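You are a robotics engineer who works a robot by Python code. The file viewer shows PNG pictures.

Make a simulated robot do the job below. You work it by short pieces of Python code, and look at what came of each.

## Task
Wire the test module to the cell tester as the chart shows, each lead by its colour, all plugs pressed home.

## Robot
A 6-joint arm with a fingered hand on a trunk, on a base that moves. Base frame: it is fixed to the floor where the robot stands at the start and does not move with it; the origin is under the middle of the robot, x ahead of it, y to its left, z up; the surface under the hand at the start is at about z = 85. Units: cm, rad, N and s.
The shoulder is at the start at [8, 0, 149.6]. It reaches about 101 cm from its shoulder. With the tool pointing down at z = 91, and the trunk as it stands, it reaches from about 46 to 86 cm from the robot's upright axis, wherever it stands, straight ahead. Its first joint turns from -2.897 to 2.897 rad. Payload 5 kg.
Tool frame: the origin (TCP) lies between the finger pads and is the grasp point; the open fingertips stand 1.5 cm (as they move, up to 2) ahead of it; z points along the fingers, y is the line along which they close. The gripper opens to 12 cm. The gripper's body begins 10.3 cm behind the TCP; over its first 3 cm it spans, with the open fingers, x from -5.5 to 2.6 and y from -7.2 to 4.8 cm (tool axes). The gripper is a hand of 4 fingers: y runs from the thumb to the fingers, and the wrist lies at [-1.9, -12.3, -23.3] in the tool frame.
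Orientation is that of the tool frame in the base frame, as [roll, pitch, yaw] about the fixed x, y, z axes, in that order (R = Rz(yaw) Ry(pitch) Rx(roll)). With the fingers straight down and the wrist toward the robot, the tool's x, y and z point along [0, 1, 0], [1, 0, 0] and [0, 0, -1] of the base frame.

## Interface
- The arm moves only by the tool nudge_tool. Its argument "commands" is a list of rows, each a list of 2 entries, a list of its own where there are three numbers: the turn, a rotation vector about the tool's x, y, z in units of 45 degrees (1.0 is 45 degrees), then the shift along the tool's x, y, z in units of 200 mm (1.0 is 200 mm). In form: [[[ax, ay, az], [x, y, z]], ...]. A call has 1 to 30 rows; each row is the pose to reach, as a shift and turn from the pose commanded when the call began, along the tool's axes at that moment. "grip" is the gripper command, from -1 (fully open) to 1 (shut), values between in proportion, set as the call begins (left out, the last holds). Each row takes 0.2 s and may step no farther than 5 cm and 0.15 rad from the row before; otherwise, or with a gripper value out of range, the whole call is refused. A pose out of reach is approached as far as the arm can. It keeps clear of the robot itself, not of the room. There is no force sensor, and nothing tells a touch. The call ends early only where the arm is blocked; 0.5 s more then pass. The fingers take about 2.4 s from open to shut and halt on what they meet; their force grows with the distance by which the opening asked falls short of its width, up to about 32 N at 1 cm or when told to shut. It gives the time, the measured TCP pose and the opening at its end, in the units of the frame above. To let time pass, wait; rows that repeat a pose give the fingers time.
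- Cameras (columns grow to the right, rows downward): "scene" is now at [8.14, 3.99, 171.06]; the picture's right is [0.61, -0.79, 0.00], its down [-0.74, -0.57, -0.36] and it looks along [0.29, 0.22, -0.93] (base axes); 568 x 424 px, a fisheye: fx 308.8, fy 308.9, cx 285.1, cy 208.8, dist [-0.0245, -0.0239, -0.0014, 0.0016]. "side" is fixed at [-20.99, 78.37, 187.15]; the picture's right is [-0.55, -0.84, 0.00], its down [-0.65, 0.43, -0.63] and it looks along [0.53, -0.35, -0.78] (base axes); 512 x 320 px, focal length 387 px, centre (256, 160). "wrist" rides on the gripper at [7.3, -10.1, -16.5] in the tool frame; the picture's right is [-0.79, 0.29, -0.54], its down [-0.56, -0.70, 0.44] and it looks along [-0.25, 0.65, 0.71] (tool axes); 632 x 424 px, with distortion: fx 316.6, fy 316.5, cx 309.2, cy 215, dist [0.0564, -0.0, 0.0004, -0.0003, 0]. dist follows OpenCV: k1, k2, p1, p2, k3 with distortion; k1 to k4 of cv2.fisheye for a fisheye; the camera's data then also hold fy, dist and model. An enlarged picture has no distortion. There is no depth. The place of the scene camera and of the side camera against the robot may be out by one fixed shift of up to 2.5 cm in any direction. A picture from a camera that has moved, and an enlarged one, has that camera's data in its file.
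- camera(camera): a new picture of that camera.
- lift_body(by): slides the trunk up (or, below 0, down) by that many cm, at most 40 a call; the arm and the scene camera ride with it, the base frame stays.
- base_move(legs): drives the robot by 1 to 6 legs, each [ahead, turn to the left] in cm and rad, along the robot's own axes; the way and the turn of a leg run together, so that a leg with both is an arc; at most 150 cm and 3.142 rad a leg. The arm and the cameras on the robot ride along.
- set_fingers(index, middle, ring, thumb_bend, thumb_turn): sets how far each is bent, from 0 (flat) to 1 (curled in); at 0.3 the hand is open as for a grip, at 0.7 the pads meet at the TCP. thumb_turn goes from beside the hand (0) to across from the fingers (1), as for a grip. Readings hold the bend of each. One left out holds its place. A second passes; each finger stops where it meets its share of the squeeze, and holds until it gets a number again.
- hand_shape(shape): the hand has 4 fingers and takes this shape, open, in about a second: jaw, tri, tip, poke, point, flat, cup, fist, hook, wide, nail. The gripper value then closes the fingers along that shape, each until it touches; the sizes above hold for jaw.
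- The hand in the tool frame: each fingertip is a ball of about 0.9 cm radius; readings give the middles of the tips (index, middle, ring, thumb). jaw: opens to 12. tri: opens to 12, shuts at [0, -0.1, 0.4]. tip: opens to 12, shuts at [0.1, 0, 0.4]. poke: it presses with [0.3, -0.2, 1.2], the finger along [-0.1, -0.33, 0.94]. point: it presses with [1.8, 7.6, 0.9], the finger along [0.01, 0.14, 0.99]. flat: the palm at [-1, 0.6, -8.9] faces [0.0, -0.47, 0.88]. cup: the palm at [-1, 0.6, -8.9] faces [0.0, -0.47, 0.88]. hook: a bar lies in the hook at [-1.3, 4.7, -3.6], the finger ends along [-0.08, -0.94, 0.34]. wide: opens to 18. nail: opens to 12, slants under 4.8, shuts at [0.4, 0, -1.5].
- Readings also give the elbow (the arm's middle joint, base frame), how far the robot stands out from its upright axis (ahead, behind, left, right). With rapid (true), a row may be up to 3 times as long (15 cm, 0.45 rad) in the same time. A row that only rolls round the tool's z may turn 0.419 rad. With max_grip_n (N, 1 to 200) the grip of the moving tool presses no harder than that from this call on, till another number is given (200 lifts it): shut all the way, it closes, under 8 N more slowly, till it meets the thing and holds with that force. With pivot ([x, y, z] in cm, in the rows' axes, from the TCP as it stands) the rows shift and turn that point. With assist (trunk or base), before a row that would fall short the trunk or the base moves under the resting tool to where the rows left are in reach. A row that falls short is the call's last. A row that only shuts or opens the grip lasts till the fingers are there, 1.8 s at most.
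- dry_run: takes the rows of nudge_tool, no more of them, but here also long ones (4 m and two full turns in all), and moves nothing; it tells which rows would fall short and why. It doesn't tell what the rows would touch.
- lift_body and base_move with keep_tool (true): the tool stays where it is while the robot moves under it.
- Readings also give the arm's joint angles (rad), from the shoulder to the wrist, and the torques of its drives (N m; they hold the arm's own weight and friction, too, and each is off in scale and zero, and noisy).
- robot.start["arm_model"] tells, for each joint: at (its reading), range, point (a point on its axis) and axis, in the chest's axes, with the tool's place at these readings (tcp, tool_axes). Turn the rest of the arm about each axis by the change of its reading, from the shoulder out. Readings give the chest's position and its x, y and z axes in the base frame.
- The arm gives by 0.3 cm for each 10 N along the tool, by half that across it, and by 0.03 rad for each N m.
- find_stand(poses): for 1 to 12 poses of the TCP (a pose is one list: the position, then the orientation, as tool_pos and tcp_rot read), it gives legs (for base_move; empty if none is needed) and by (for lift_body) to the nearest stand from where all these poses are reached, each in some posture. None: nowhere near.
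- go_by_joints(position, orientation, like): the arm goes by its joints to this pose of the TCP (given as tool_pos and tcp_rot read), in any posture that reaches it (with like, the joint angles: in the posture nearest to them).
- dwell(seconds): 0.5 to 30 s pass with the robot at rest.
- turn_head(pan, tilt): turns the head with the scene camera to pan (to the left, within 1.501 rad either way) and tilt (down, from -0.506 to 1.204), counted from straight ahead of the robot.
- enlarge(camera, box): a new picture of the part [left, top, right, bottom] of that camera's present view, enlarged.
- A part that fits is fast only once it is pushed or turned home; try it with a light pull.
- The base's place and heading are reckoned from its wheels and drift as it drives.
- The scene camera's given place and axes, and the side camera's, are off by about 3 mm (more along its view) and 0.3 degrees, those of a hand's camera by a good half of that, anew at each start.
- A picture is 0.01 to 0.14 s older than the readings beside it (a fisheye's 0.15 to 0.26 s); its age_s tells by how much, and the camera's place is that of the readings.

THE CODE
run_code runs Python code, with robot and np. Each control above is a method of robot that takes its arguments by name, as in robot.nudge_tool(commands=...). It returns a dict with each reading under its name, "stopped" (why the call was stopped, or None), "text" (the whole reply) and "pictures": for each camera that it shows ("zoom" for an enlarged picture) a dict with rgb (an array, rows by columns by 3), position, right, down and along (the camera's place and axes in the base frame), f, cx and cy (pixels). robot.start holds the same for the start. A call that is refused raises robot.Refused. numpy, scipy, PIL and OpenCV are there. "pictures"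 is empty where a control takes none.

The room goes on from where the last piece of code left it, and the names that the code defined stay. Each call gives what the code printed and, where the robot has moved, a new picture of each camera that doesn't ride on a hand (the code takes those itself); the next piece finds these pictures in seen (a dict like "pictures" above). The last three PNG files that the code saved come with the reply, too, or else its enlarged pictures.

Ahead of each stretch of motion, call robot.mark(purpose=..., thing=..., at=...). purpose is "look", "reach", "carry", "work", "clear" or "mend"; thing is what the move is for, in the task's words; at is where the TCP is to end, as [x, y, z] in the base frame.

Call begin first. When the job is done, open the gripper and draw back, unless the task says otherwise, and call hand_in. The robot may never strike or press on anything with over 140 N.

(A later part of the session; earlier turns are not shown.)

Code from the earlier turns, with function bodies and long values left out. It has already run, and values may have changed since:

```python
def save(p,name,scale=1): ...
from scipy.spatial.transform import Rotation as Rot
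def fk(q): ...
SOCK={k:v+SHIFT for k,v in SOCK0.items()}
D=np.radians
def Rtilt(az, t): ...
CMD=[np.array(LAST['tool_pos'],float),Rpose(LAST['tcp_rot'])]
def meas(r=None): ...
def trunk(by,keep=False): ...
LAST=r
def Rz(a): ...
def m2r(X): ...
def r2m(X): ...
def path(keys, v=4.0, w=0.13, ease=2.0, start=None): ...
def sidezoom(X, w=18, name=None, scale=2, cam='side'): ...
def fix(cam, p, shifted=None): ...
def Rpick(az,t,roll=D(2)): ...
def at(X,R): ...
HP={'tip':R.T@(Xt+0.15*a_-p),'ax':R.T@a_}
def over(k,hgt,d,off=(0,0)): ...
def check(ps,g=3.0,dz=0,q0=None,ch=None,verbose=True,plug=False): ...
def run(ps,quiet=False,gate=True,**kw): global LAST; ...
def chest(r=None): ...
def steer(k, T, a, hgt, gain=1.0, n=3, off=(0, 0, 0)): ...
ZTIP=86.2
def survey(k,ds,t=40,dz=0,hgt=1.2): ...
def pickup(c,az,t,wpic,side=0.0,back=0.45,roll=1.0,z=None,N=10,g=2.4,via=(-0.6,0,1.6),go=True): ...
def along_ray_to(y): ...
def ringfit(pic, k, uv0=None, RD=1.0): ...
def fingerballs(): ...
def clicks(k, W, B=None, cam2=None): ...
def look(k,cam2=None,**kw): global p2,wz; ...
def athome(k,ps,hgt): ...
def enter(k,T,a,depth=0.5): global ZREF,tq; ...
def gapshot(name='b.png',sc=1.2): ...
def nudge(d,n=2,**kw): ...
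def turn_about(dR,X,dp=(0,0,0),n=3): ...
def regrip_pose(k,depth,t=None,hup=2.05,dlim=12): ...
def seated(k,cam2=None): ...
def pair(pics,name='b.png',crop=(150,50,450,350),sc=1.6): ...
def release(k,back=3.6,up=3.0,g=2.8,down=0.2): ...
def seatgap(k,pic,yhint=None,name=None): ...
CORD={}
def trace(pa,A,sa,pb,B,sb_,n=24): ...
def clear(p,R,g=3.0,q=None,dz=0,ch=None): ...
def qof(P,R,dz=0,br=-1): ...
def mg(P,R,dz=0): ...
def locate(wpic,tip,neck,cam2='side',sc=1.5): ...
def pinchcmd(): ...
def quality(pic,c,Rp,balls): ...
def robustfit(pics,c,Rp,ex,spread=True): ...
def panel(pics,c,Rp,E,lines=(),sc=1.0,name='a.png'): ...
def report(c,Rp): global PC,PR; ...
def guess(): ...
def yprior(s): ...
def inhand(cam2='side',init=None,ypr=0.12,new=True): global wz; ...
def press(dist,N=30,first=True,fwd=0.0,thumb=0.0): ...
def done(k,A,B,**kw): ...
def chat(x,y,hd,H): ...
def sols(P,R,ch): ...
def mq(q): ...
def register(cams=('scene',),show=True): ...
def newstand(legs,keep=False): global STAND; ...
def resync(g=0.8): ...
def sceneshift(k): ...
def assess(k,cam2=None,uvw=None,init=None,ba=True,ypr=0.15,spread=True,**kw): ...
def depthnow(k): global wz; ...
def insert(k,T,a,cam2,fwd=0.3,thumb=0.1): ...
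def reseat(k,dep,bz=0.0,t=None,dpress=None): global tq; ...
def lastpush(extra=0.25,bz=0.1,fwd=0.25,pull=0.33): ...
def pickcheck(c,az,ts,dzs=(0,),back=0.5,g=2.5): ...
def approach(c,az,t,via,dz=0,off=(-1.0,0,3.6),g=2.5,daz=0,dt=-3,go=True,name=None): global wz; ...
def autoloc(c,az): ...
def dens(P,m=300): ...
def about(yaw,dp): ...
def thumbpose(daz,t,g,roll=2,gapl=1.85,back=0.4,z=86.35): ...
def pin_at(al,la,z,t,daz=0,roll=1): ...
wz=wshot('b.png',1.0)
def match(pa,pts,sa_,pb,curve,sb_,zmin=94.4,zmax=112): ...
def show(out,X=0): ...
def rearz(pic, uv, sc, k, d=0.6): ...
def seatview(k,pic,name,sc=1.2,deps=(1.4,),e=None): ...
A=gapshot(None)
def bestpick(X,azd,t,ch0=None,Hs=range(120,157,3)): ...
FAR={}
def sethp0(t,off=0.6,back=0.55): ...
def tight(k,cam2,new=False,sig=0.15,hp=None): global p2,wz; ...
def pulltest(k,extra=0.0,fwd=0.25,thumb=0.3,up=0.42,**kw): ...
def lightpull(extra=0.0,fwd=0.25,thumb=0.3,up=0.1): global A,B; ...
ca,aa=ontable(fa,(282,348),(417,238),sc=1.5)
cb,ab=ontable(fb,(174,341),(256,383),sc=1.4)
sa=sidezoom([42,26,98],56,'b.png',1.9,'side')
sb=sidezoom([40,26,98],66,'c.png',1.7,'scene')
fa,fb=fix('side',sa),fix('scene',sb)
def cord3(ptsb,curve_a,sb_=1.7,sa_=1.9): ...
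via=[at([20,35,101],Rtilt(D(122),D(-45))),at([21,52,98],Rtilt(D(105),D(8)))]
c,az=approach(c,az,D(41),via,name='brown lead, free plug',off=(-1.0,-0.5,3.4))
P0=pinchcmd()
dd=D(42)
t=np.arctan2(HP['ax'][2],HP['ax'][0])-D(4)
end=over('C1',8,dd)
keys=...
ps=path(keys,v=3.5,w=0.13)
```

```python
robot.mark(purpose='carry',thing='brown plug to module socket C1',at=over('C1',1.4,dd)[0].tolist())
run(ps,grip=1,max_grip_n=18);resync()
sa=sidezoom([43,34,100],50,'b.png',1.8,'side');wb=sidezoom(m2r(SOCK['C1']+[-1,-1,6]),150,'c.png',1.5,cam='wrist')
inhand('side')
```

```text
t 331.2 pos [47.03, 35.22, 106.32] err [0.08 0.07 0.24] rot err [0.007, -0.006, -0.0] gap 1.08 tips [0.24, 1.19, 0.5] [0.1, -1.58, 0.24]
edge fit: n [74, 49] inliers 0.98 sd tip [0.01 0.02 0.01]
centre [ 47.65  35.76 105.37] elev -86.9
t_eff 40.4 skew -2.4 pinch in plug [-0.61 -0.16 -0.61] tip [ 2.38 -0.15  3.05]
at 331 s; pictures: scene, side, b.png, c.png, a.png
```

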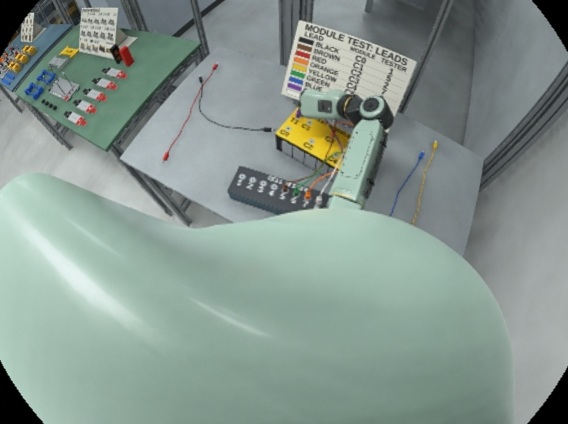

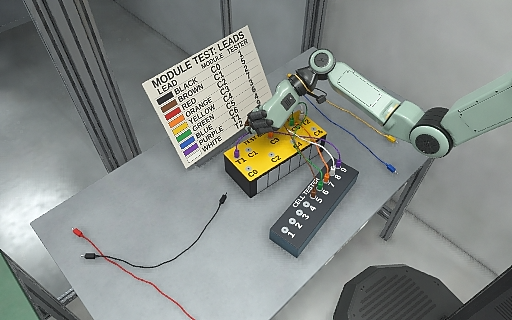

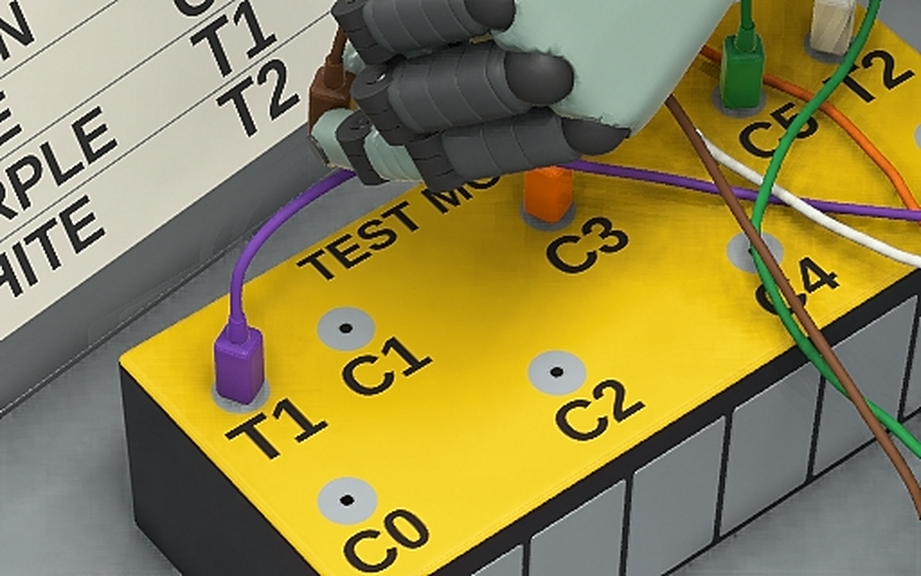

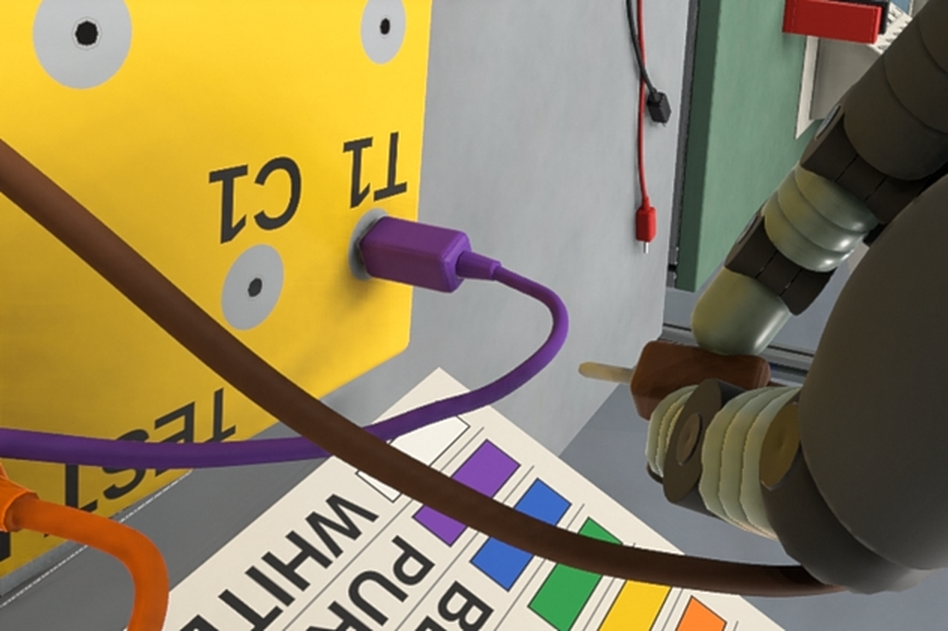

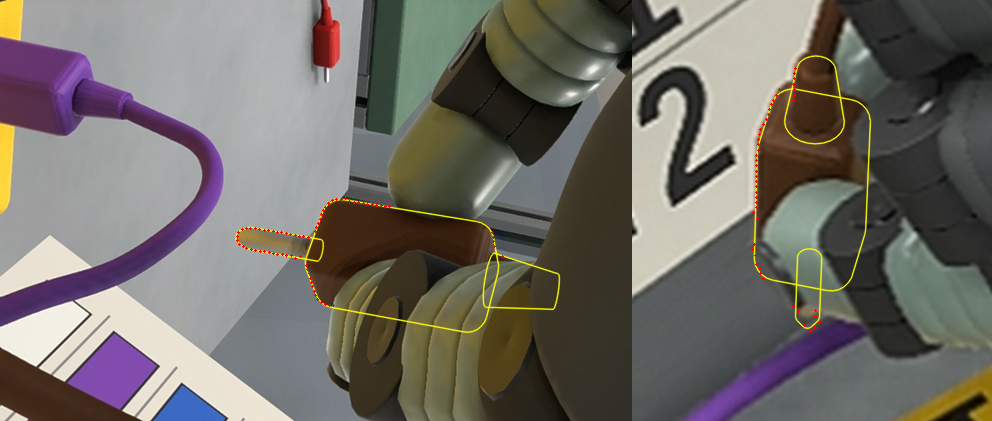

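```python
e2=over('C1',1.1,dd);e1=over('C1',2.8,dd,off=(-2.6,-0.6));e0=over('C1',6,dd,off=(-2.2,-0.5))
ps=path([e0,e1,e2],v=2.0,w=0.08);m,q=check(ps,1.0,plug=True)
run(ps);resync();T,a=tight('C1','side',new=True)
```

```text
7 rows; margin (0.54, 6.0, 6.0) elbow x 23.6 max dq 0.08 q end [-0.27  0.39  0.    1.19  1.03 -1.3  -2.46] {'module': (3.8, 'index0', 6), 'plugs': (2.1, 'index0/T1', 6), 'cord': (-0.3, 'thumb0/purple', 6), 'pin': (1.2, 'module', 6)}
t 333.0 pos [47.09, 34.88, 99.38] err [-0.04 -0.04 -0.04] rot err [-0.006, -0.0, 0.005] gap 1.03 tips [0.23, 1.32, 0.48] [0.07, -1.45, 0.23]
ring 30 anchor [ 0.1  -0.04 -0.02] propagated [-0.04 -0.06  1.05]
edge fit: n [52, 38] inliers 0.90 sd tip [0.02 0.04 0.01]
t_eff 39.7 skew -2.8 pinch in plug [-0.44  0.03 -0.73] tip [ 2.17 -0.32  2.98]
tip - socket [ 0.14 -0.14  1.25] tilt deg [-0.2 -1.1]
at 333 s; pictures: scene, side, a.png
```

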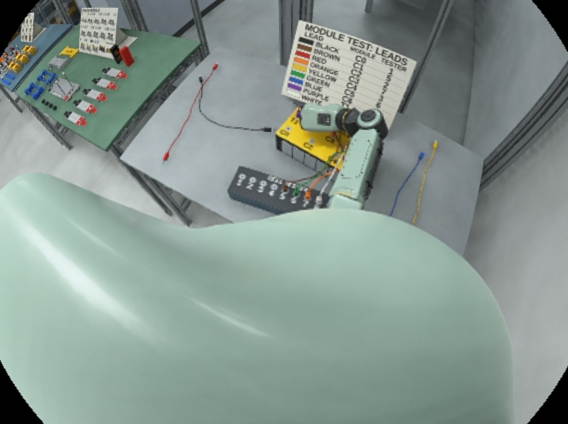

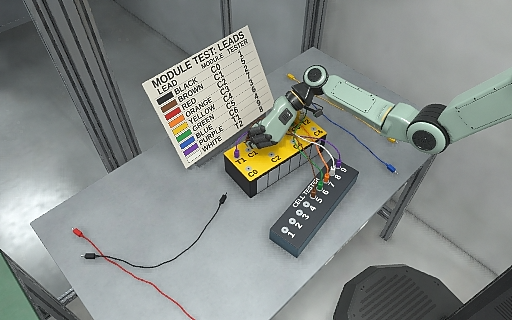

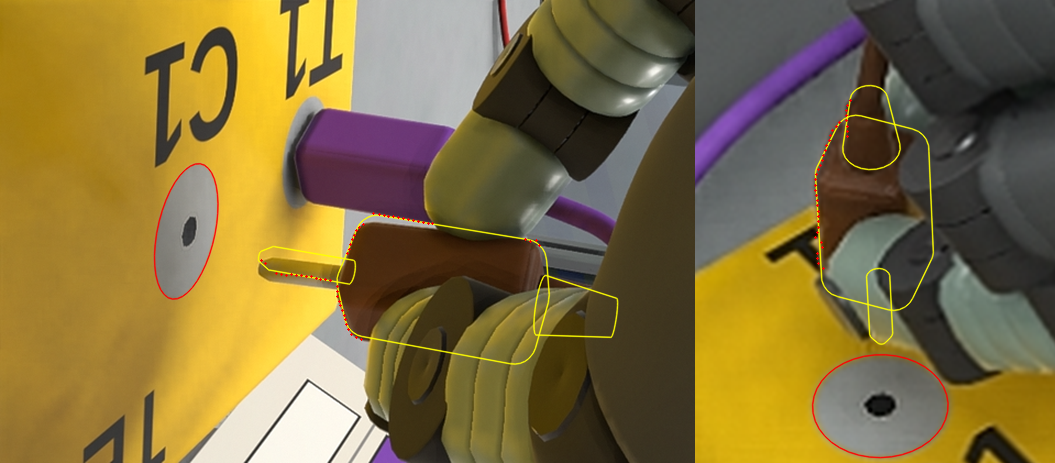

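```python
HP['tip']=np.array([2.3,-0.35,2.95]);T,a=assess('C1','side',ba=False,spread=True)
```

```text
anchor wrist [ 0.1  -0.04 -0.02] score 30
edge fit: n [76, 41] inliers 0.97 sd tip [0.01 0.03 0.01]
t_eff 42.2 skew -4.3 pinch in plug [-0.48  0.12 -0.76] tip [ 2.06 -0.41  3.12]
tip - socket [ 0.33 -0.08  1.25] tilt deg [ 2.6 -0.5]
at 333 s; pictures: a.png
```

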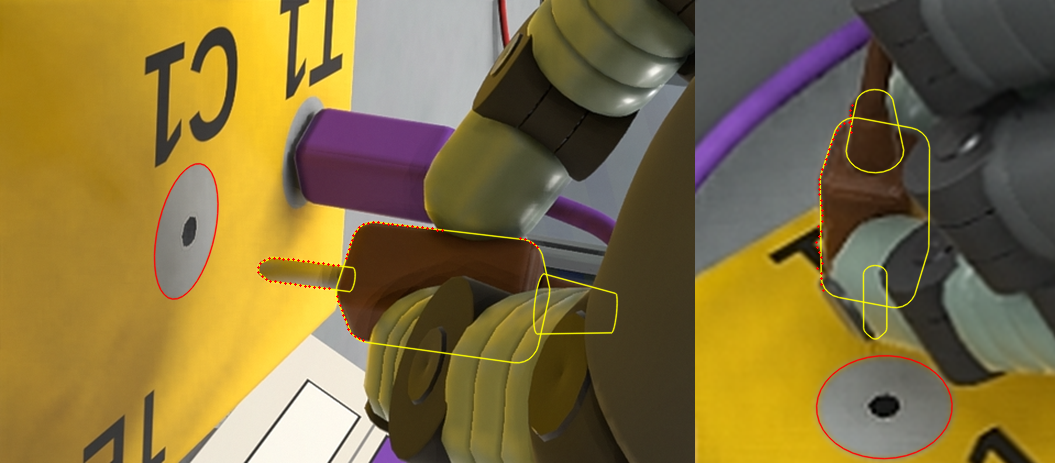

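```python
run(steer('C1',T,a,0.33,gain=0.8,n=3));p,R=meas();print('propagated',p+R@HP['tip']-m2r(SOCK['C1']))
Dd=sidezoom(m2r(SOCK['T1']+[0,0,1]),53,None,cam='wrist');seatgap('T1',Dd,name='b.png')
T,a=look('C1','side',spread=True)
```

```text
t 333.9 pos [46.97, 35.06, 98.55] err [0.08 0.12 0.05] rot err [-0.003, -0.001, 0.0] gap 0.99 tips [0.18, 1.15, 0.47] [0.07, -1.45, 0.23]
propagated [0.09 0.12 0.39]
T1 gap 0.005 good pts 44 ring score 18 tilt [ -4.4 -10.8]
anchor wrist [0.13 0.02 0.13] score 27
edge fit: n [74, 34] inliers 0.97 sd tip [0.01 0.02 0.01]
t_eff 39.5 skew -5.6 pinch in plug [-0.55  0.06 -0.75] tip [ 2.22 -0.49  3.05]
tip - socket [ 0.03 -0.05  0.31] tilt deg [-0.5 -2.9]
at 334 s; pictures: scene, side, b.png, a.png
```

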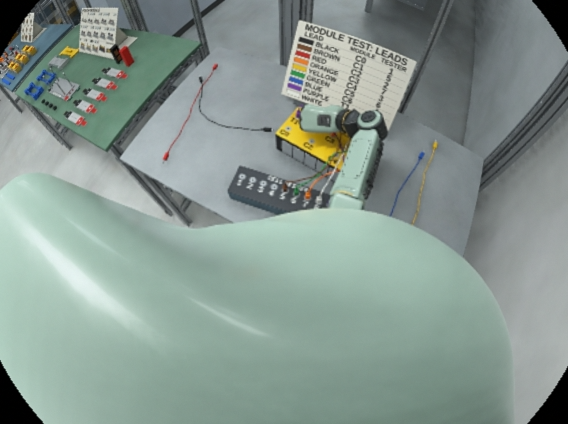

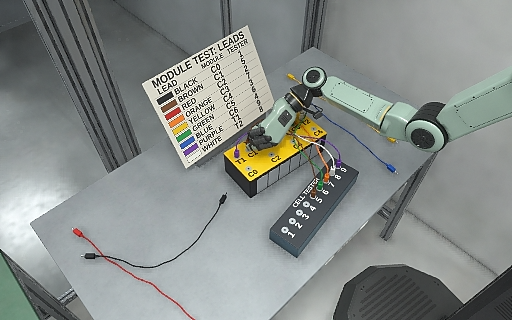

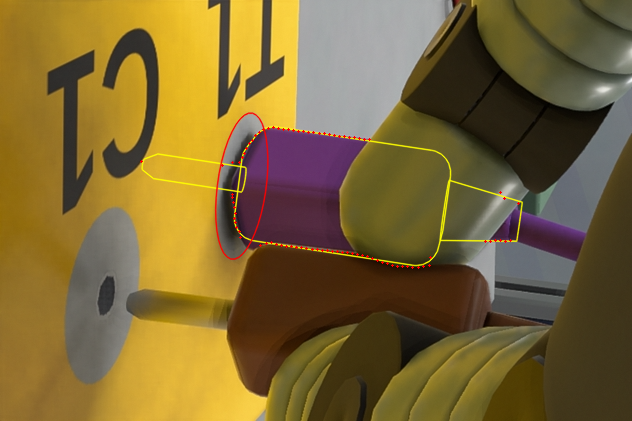

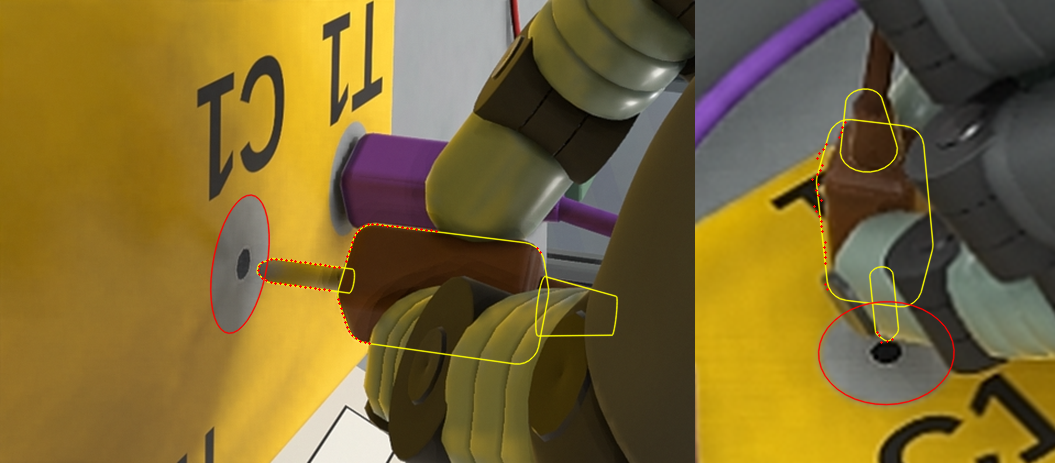

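```python
a=np.array([0.004,-0.012,-1]);a/=np.linalg.norm(a)
enter('C1',T+[0.02,0.04,0],a,0.55);gapshot('b.png',1.0);print(depthnow('C1'))
```

```text
t 335.5 pos [46.87, 35.05, 97.64] err [ 0.02  0.13 -0.  ] rot err [-0.004, 0.002, 0.001] gap 0.91 tips [0.18, 1.15, 0.47] [0.07, -1.45, 0.23]
force [0.35 1.78 1.95]
depth 0.40 tilt [ 0.7 -2.4] q 55 ring 23
(np.float64(0.3993674057364558), array([ 0.01, -0.04, -1.  ]))
at 335 s; pictures: scene, side, b.png
```

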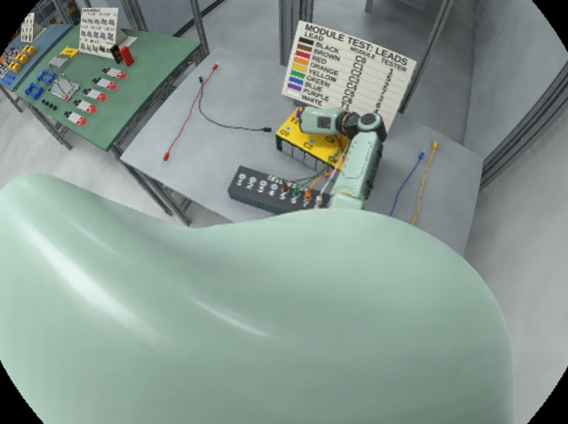

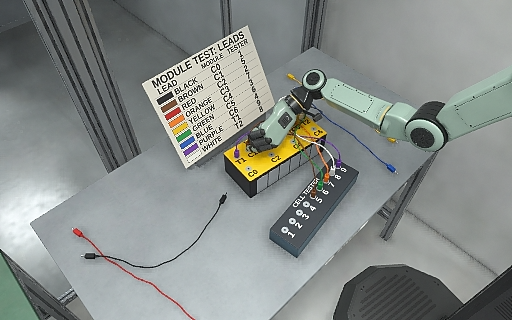

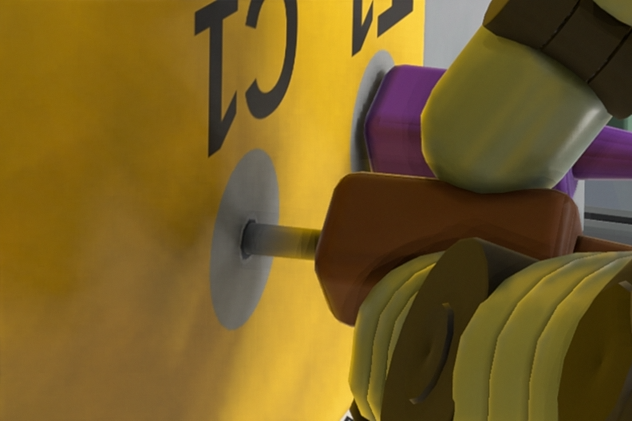

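```python
press(2.2,fwd=0.2,thumb=0.42);gapshot('b.png',1.0);print(depthnow('C1'))
```

```text
t 337.4 pos [47.09, 34.73, 96.37] err [-0.2  -0.04  0.93] rot err [0.009, -0.001, 0.004] gap 0.73 tips [0.14, 1.32, 0.52] [-0.2, -1.21, 0.24]
force [-7.05  1.2  21.26]
depth 1.31 tilt [-0.3 -1.3] q 29 ring 8
(np.float64(1.3076100613348274), array([-0.01, -0.02, -1.  ]))
at 337 s; pictures: scene, side, b.png
```

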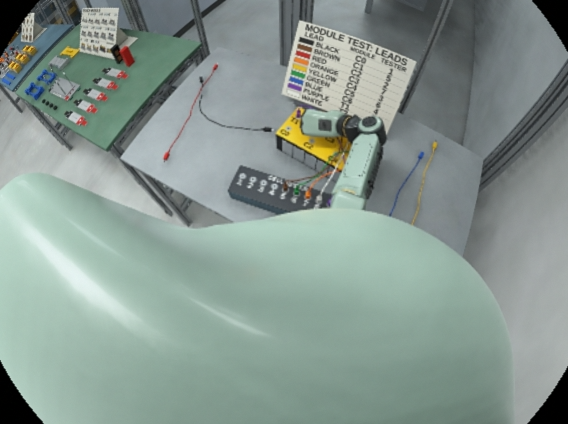

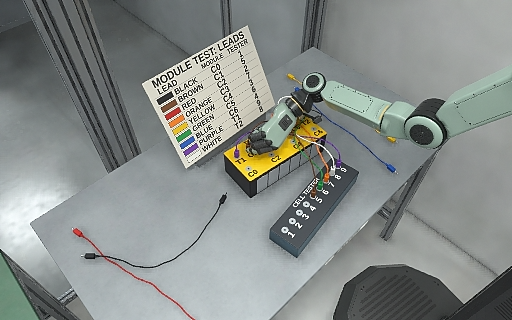

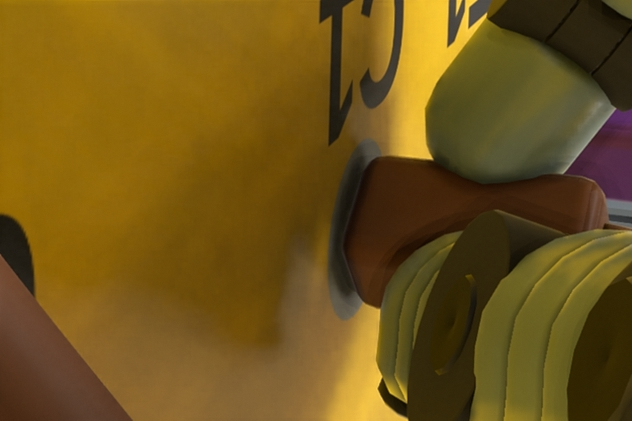

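```python
lightpull(0.12,fwd=0.2,thumb=0.3,up=0.2)
```

```text
t 337.7 pos [47.09, 34.73, 96.34] err [-0.2  -0.04  1.02] rot err [0.009, -0.001, 0.004] gap 0.73 tips [0.14, 1.32, 0.52] [-0.2, -1.21, 0.24]
force [-6.61  0.31 22.04]
t 338.7 pos [46.99, 34.87, 96.54] err [0.05 0.04 0.  ] rot err [-0.004, 0.005, 0.0] gap 0.71 tips [0.23, 1.34, 0.53] [-0.11, -1.2, 0.14]
force [ 1.44  0.1  -0.14]
t 339.4 pos [46.99, 34.9, 96.57] err [ 0.05  0.07 -0.1 ] rot err [-0.006, 0.006, 0.002] gap 0.72 tips [0.23, 1.34, 0.53] [-0.09, -1.22, 0.14]
force [-0.84 -2.85 -0.46]
tool rose 0.23
at 339 s; pictures: scene, side, b.png
```

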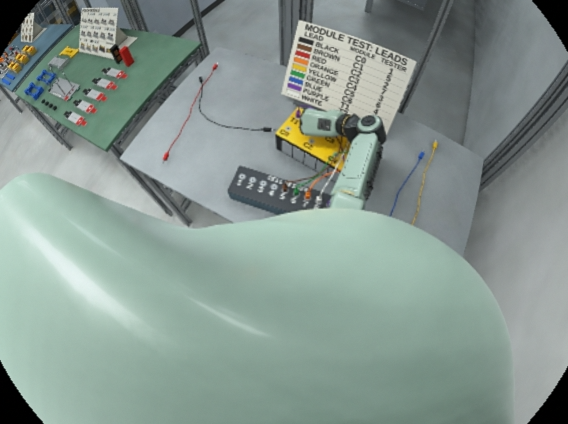

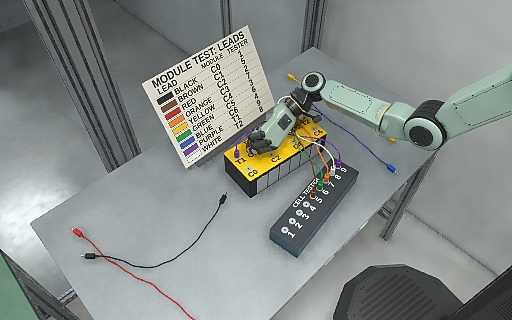

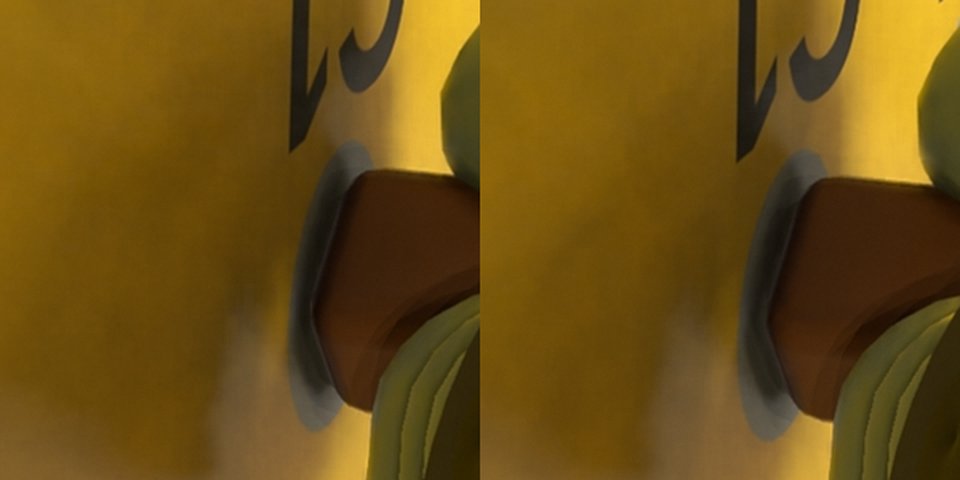

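```python
z1=meas()[0][2];nudge([0,0,0.14],1);B=gapshot(None);print('rose',meas()[0][2]-z1)
done('C1',A,B,back=4.2,up=2.6,down=0.35,g=2.6)
Dd=sidezoom(m2r(SOCK['T1']+[0,0,1]),53,None,cam='wrist');seatgap('T1',Dd,name='b.png');
```

```text
t 339.9 pos [47.01, 34.91, 96.72] err [ 0.07  0.08 -0.09] rot err [-0.006, 0.006, 0.0] gap 0.72 tips [0.3, 1.34, 0.44] [-0.09, -1.22, 0.14]
force [ 1.49 -1.19 -3.43]
rose 0.15000000000000568
t 341.7 pos [44.17, 32.09, 99.07] err [0.15 0.28 0.01] rot err [-0.005, 0.004, 0.001] gap 2.55 tips [0.15, 2.25, 0.47] [-0.04, -2.33, 0.44]
C1 gap 0.056 good pts 63 ring score 19 tilt [ 0.1 -2. ]
T1 gap -0.024 good pts 73 ring score 19 tilt [-0.4 -0.4]
at 342 s; pictures: scene, side, a.png, b.png
```

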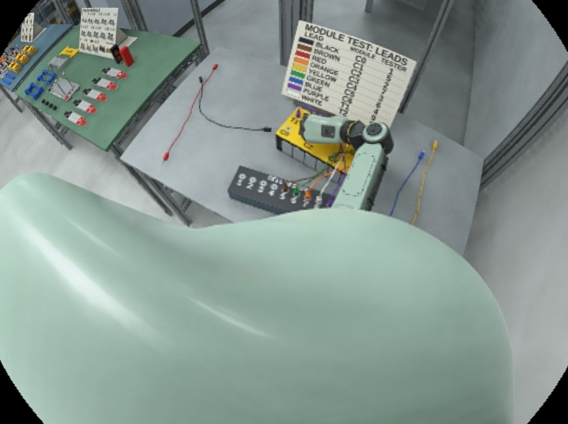

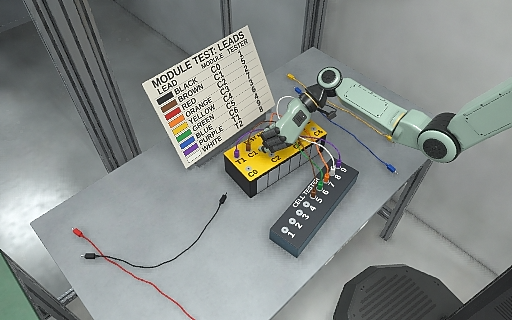

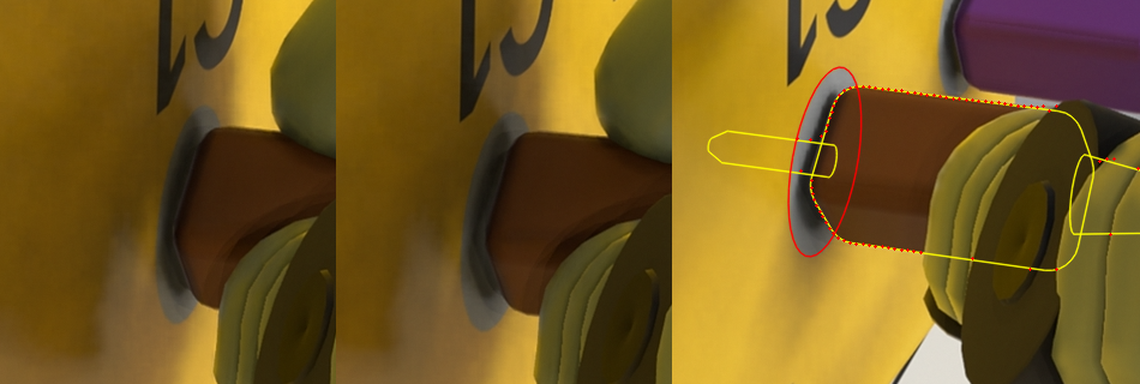

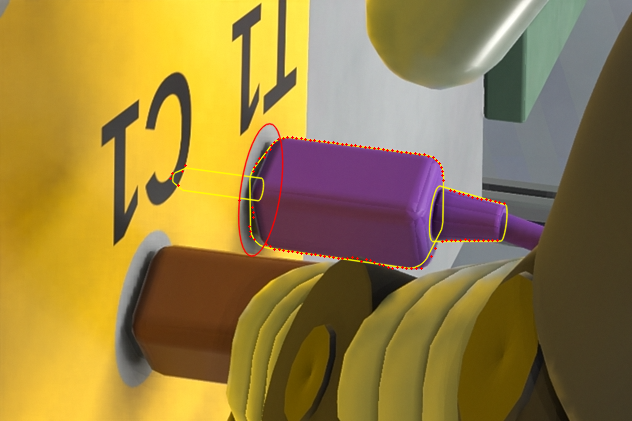

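```python
COL='blue';c,az=FAR['blue'];c_,C_=chest();print(c_)
for t in (30,34,38):
    for H in (134,138,141,144):
        P,R=at(np.r_[c[:2]-0.5*np.array([np.cos(az),np.sin(az)]),ZTIP],Rpick(az,D(t),D(2)));dz=H-c_[2];q=qof(P,R,dz)
        if q is None: print(t,H,'no');continue
        print(t,H,round(mq(q),2),{k:(round(float(v[0]),1),v[1]) for k,v in clear(P,R,2.5,q,dz).items() if v[0]<4.5 and k!='table'},(fk(q)[2][[2,4]]@C_.T+c_+[0,0,dz]).round(0).tolist())
sa=sidezoom([42,26,98],56,'b.png',1.7,'side');wb=robot.camera(camera='wrist')['pictures']['wrist'];save(wb,'a.png',1.6)
```

```text
[-15.53  -0.38 154.81]
30 134 0.68 {'module': (4.0, 'wrist1'), 'plugs': (2.1, 'arm/T2'), 'cord': (-0.4, 'arm/white')} [[21.0, 5.0, 105.0], [55.0, 11.0, 105.0]]
30 138 0.61 {'module': (4.0, 'wrist1'), 'plugs': (2.4, 'arm/T2'), 'cord': (-0.4, 'arm/white')} [[21.0, 5.0, 110.0], [55.0, 11.0, 105.0]]
30 141 0.47 {'module': (4.0, 'wrist1'), 'plugs': (2.4, 'arm/T2'), 'cord': (-0.4, 'arm/white')} [[22.0, 5.0, 113.0], [55.0, 11.0, 105.0]]
30 144 0.27 {'module': (4.0, 'wrist1'), 'plugs': (2.4, 'arm/T2'), 'cord': (-0.4, 'arm/white')} [[23.0, 5.0, 118.0], [55.0, 11.0, 105.0]]
34 134 0.72 {'module': (3.0, 'wrist1'), 'plugs': (1.0, 'arm/T2'), 'cord': (-1.3, 'arm/white')} [[20.0, 5.0, 104.0], [53.0, 10.0, 104.0]]
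34 138 0.66 {'module': (3.0, 'wrist1'), 'plugs': (1.0, 'arm/T2'), 'cord': (-1.3, 'arm/white')} [[20.0, 5.0, 108.0], [53.0, 10.0, 104.0]]
34 141 0.54 {'module': (3.0, 'wrist1'), 'plugs': (1.0, 'arm/T2'), 'cord': (-1.3, 'arm/white')} [[21.0, 5.0, 112.0], [53.0, 10.0, 104.0]]
34 144 0.36 {'module': (3.0, 'wrist1'), 'plugs': (1.0, 'arm/T2'), 'cord': (-1.3, 'arm/white')} [[22.0, 5.0, 116.0], [53.0, 10.0, 104.0]]
38 134 0.77 {'module': (2.0, 'wrist1'), 'plugs': (-0.4, 'arm/T2'), 'cord': (-2.4, 'arm/green')} [[19.0, 4.0, 103.0], [52.0, 10.0, 103.0]]
38 138 0.71 {'module': (2.0, 'wrist1'), 'plugs': (-0.4, 'arm/T2'), 'cord': (-2.4, 'arm/green')} [[19.0, 4.0, 107.0], [52.0, 10.0, 103.0]]
38 141 0.58 {'module': (2.0, 'wrist1'), 'plugs': (-0.4, 'arm/T2'), 'cord': (-2.4, 'arm/green')} [[19.0, 4.0, 111.0], [52.0, 10.0, 103.0]]
38 144 0.42 {'module': (2.0, 'wrist1'), 'plugs': (-0.4, 'arm/T2'), 'cord': (-2.4, 'arm/green')} [[20.0, 5.0, 115.0], [52.0, 10.0, 103.0]]
at 342 s; pictures: b.png, a.png
```

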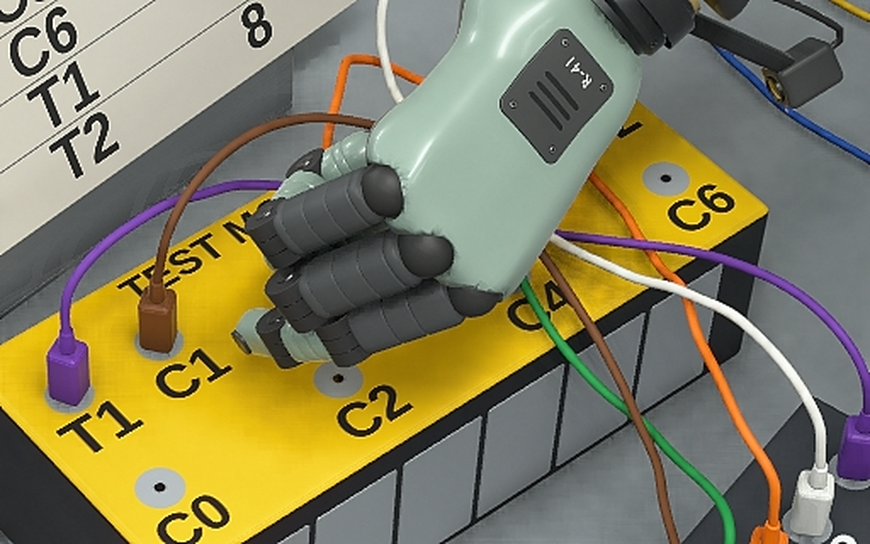

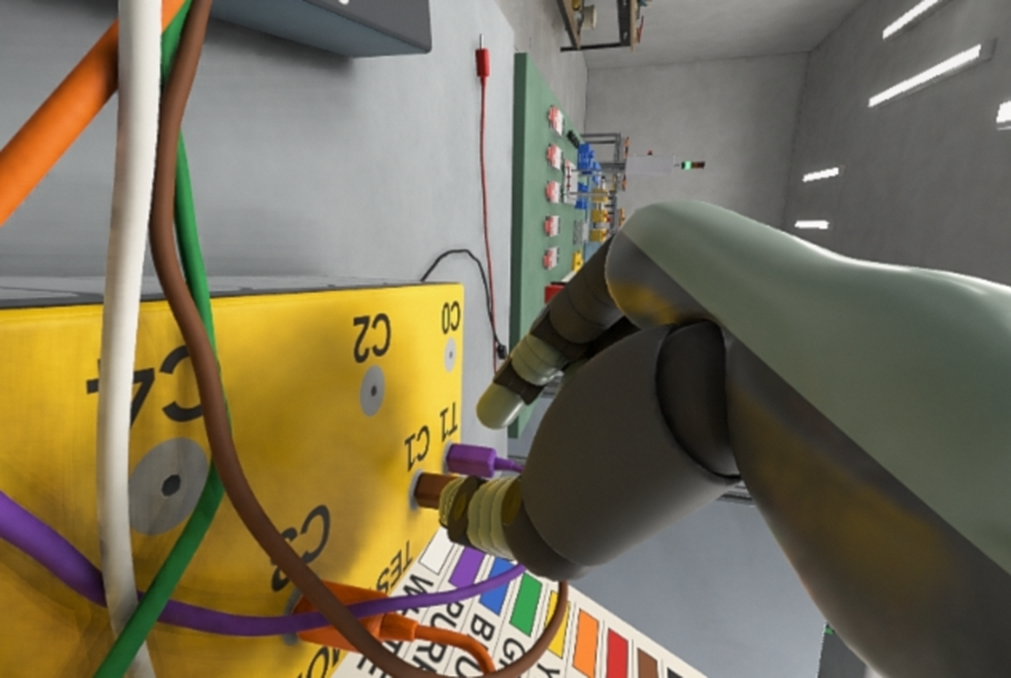

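```python
for daz in (8,11,14):
  for t in (36,39):
    P,R=at(np.r_[c[:2]-0.5*np.array([np.cos(az),np.sin(az)]),ZTIP],Rpick(az+D(daz),D(t),D(2)));dz=-15;q=qof(P,R,dz)
    print(daz,t,round(mq(q),2),{k:(round(float(v[0]),1),v[1]) for k,v in clear(P,R,2.5,q,dz).items() if v[0]<4.5 and k!='table'})
via=[at([41.5,29.5,107],Rtilt(D(212),D(-50))),at([50,10,116],Rtilt(D(135),D(-22))),at([63,-5,111],Rtilt(D(58),D(20)))]
approach(c,az,D(38),via,dz=-15,daz=12,go=False,off=(-1,-0.3,3.5))
```

```text
8 36 0.74 {'module': (3.4, 'wrist1'), 'plugs': (1.0, 'arm/T2'), 'cord': (-0.8, 'arm/green')}
8 39 0.76 {'module': (2.8, 'wrist1'), 'plugs': (0.4, 'arm/T2'), 'cord': (-1.3, 'arm/green')}
11 36 0.77 {'module': (3.8, 'wrist1'), 'plugs': (1.5, 'arm/T2'), 'cord': (-0.2, 'arm/green')}
11 39 0.8 {'module': (3.3, 'wrist1'), 'plugs': (1.1, 'arm/T2'), 'cord': (-0.5, 'arm/green')}
14 36 0.8 {'module': (4.3, 'wrist1'), 'plugs': (2.2, 'arm/T2'), 'cord': (0.6, 'arm/green')}
14 39 0.83 {'module': (3.8, 'arm'), 'plugs': (1.9, 'arm/T2'), 'cord': (0.4, 'arm/green')}
31 rows; margin (0.38, 5.0, 13.0) elbow x 15.3 max dq 0.24 q end [-0.1   0.54  0.    1.15 -0.65 -1.09  1.76] {'module': (4.4, 'thumb0', 0), 'plugs': (2.9, 'thumb0/C3', 0), 'cord': (2.1, 'thumb0/purple', 0)}
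lowered {'table': (3.3, 'index0'), 'plugs': (4.7, 'arm/T2'), 'cord': (2.8, 'arm/green')}
at 342 s; pictures: none, as the robot has not moved
```

```python
az_b=az
c,az=approach(c,az,D(38),via,dz=-15,daz=13,off=(-1,-0.3,3.5),name='blue lead, far plug')
```

```text
31 rows; margin (0.38, 5.0, 14.0) elbow x 15.3 max dq 0.24 q end [-0.1   0.54  0.    1.16 -0.64 -1.08  1.73] {'module': (4.4, 'thumb0', 0), 'plugs': (2.9, 'thumb0/C3', 0), 'cord': (2.1, 'thumb0/purple', 0)}
lowered {'table': (3.3, 'index0'), 'plugs': (4.9, 'arm/T2'), 'cord': (3.0, 'arm/green')}
t 348.8 pos [68.43, -2.06, 104.47] err [0.17 0.03 0.07] rot err [-0.003, -0.003, 0.002] gap 2.55 tips [0.15, 2.25, 0.47] [-0.04, -2.33, 0.44]
t 351.2 stopped None pos [68.43, -1.97, 89.56] rot [3.116, -0.614, 0.297] gap 2.55 q [-0.099, 0.534, 0.0, 1.152, -0.646, -1.068, 1.738] chest [-15.7, -0.26, 140.34] base [-15.75, -0.45, 0.01]
plug at [69.33 -1.61 85.58] az 1.3 q 54 moved [-0.16  0.01 -0.  ]
at 351 s; pictures: scene, side, a.png
```

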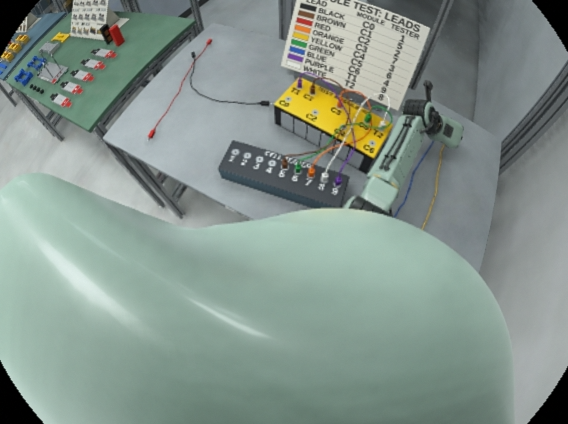

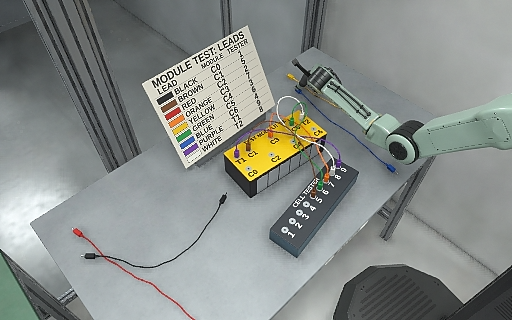

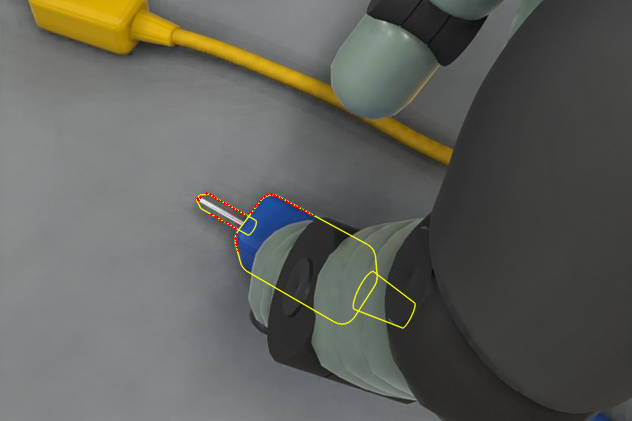

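```python
sidezoom([53,9,100],42,'a.png',1.5,'side');sidezoom([53,9,100],48,'b.png',1.4,'scene');
for daz in (6,9,12):
    P,R=at(np.r_[c[:2]-0.5*np.array([np.cos(az),np.sin(az)]),ZTIP],Rpick(az+D(daz),D(38),D(2)));q=qof(P,R)
    cc,C=chest();print(daz,(fk(q)[2][4]@C.T+cc).round(1),{k:(round(float(v[0]),1),v[1]) for k,v in clear(P,R,2.5,q).items() if v[0]<4.5 and k!='table'})
print('now',(fk(np.array(LAST['joint angles']))[2][4]@C.T+cc).round(1))
```

```text
6 [ 51.2   9.1 103.2] {'module': (2.5, 'wrist1'), 'plugs': (-0.1, 'arm/T2'), 'cord': (-1.9, 'arm/green')}
9 [ 50.6   8.1 103.2] {'module': (2.9, 'wrist1'), 'plugs': (0.4, 'arm/T2'), 'cord': (-1.3, 'arm/green')}
12 [ 50.1   7.2 103.2] {'module': (3.4, 'wrist1'), 'plugs': (1.1, 'arm/T2'), 'cord': (-0.6, 'arm/green')}
now [ 50.2   6.  107.4]
at 351 s; pictures: a.png, b.png
```

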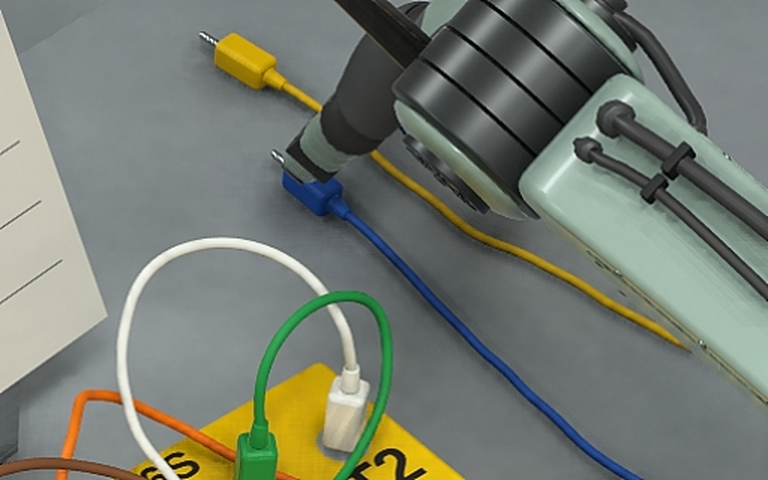

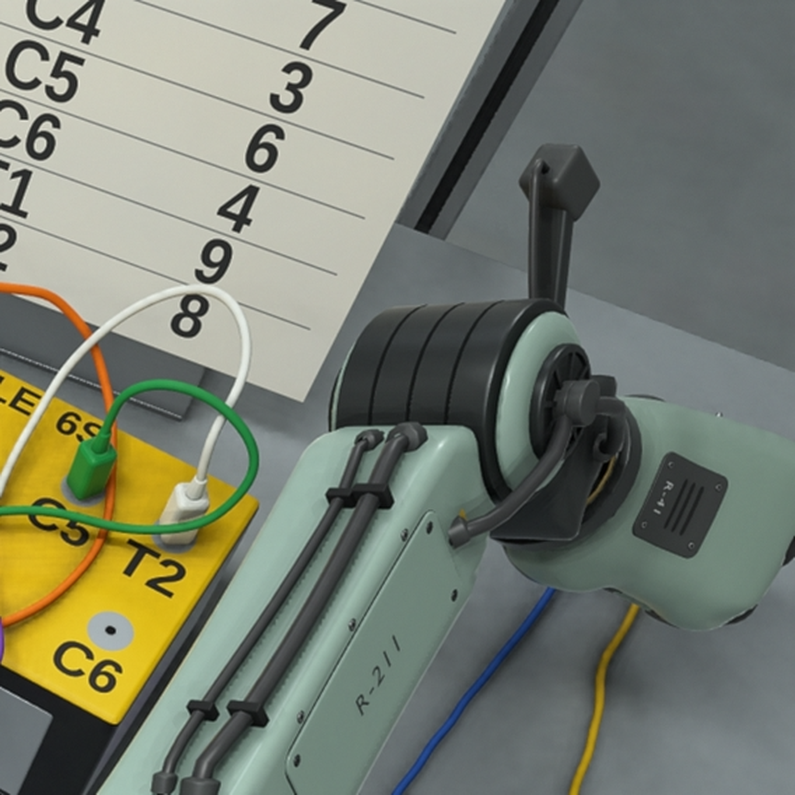

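```python
az=D(2.0);a_=np.array([np.cos(az),np.sin(az),0]);G=c-0.55*a_
pickup(G,az+D(11),D(38),wz,back=0.0,roll=1.5,z=86.1,N=14,g=2.5)
sethp0(38);HP['ax']=Rot.from_rotvec([0,0,0.1]).as_matrix()@HP['ax'];HP['tip']=HP['tip']+[0,0.3,0]
inhand('side')
```

```text
5 rows; margin (0.95, 5.0, 0.0) elbow x 31.5 max dq 0.09 q end [-0.12  0.55  0.    1.01 -0.75 -0.98  1.94] {'module': (3.4, 'wrist1', 4), 'table': (0.4, 'thumb0', 4), 'plugs': (1.1, 'arm/T2', 4), 'cord': (-0.6, 'arm/green', 4)}
t 352.6 pos [68.41, -1.74, 86.57] err [-0.16 -0.08  0.11] rot err [-0.002, 0.0, 0.001] gap 2.55 tips [0.15, 2.25, 0.47] [0.04, -2.31, 0.46]
tips [[69.32, -3.85, 86.35], [68.2, 0.57, 86.17]] aim [68.78 -1.63 86.1 ]
t 354.1 pos [68.54, -1.81, 86.5] err [-0.03 -0.15  0.04] rot err [-0.002, -0.0, -0.003] gap 0.94 tips [0.24, 1.2, 0.56] [0.18, -1.62, 0.3]
edge fit: n [67, 21] inliers 0.90 sd tip [0.03 0.03 0.06]
centre [69.25 -1.52 85.72] elev -2.4
t_eff 40.6 skew 5.8 pinch in plug [-0.36 -0.03 -0.55] tip [2.23 0.14 2.89]
at 354 s; pictures: scene, side, a.png
```

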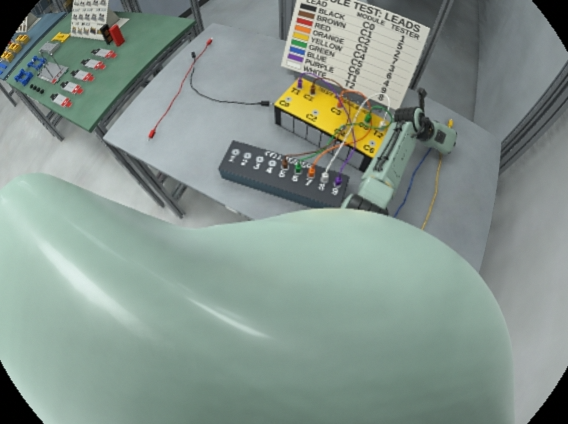

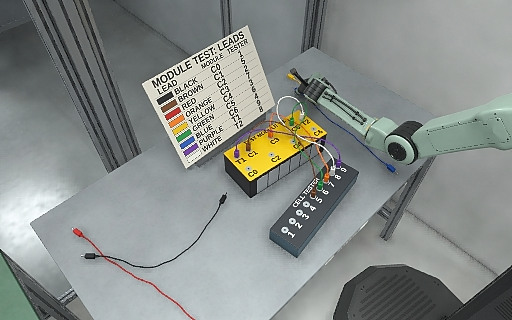

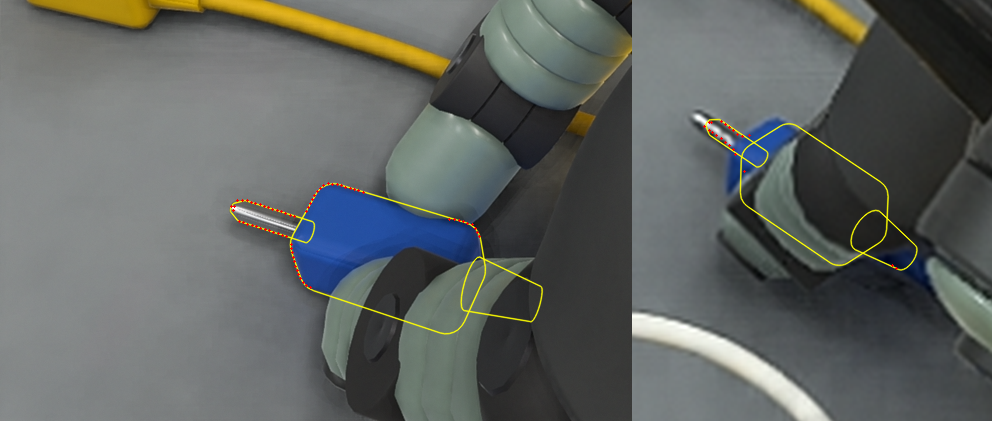

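```python
def smooth(ps,n=6,start=None):
    st=start or (CMD[0],CMD[1]);L=[st]*(n-1)+list(ps)+[ps[-1]]*(n-1);out=[]
    for i in range(len(ps)+n-1):
        W=L[i:i+n];out.append((np.mean([w[0] for w in W],0),Rot.from_matrix([w[1] for w in W]).mean().as_matrix()))
    return out
def highroute(yend,start=None):
    ka=[at([63,-8,118],Rtilt(D(38),D(33))),at([60,-10,123.5],Rtilt(D(55),D(26)))]
    kb=[at([59,-10,130],Rtilt(D(85),D(8)))]
    kc=[at([58,-7,137],Rtilt(D(112),D(-28))),at([54,2,144.5],Rtilt(D(120),D(-54))),at([47,17,147],Rtilt(D(122),D(-60))),at([42,42,147],Rtilt(D(135),D(-58))),at([26,yend-4,139],Rtilt(D(165),D(-55))),at([14,yend,128],Rtilt(D(175),D(-52)))]
    p1=path(ka,v=4.2,w=0.13,start=start,ease=0.01);p2=path(kb,v=1.1,w=0.13,start=p1[-1],ease=0.01);p3=path(kc,v=4.4,w=0.13,start=p2[-1],ease=0.01)
    return p1+p2+p3
c_,C_=chest();dz=15;ch=(c_+[0,0,dz],C_);st=(CMD[0]+[0,0,dz+1],CMD[1])
ps=smooth(highroute(68.5,st),6,st);m,q=check(ps,1.0,ch=ch,plug=True)
if m>0.05:
    robot.mark(purpose='carry',thing='blue lead, hanging clear of the wired cords, to tester socket 4',at=over('4',1.4,D(-52))[0].tolist())
    run([(CMD[0]+[0,0,1.0],CMD[1])],grip=1,max_grip_n=22,quiet=True)
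    trunk(dz);resync(1.0)
    ps=highroute(68.5);ps+=[(ps[-1][0]+np.array([0.3,-0.3,-3.0])*s,ps[-1][1]) for s in np.arange(1,6)/5]
    ps=smooth(ps);m,q=check(ps,1.0,plug=True)
    run(ps)
    sa=sidezoom([22,65,90],60,'a.png',1.3,'side');sb=sidezoom([22,65,88],50,'b.png',1.2,'scene')
```

```text
50 rows; margin (0.1, 5.0, 21.0) elbow x 9.7 max dq 0.20 q end [-1.51  0.69  0.    1.54 -0.72 -1.41 -0.49] {}
t 357.1 stopped None pos [68.46, -1.66, 102.15] rot [3.105, -0.659, 0.246] gap 0.86 q [-0.122, 0.538, 0.0, 1.056, -0.74, -1.011, 1.909] chest [-15.38, -0.31, 155.18] base [-15.75, -0.45, 0.01]
55 rows; margin (0.1, 5.0, 20.0) elbow x 9.7 max dq 0.20 q end [-1.51  0.65  0.    1.53 -0.72 -1.37 -0.46] {}
t 370.4 pos [14.14, 68.3, 125.59] err [0.15 0.02 0.31] rot err [-0.001, 0.003, 0.0] gap 0.97 tips [0.24, 1.2, 0.56] [0.29, -1.48, 0.27]
at 370 s; pictures: scene, side, a.png, b.png
```

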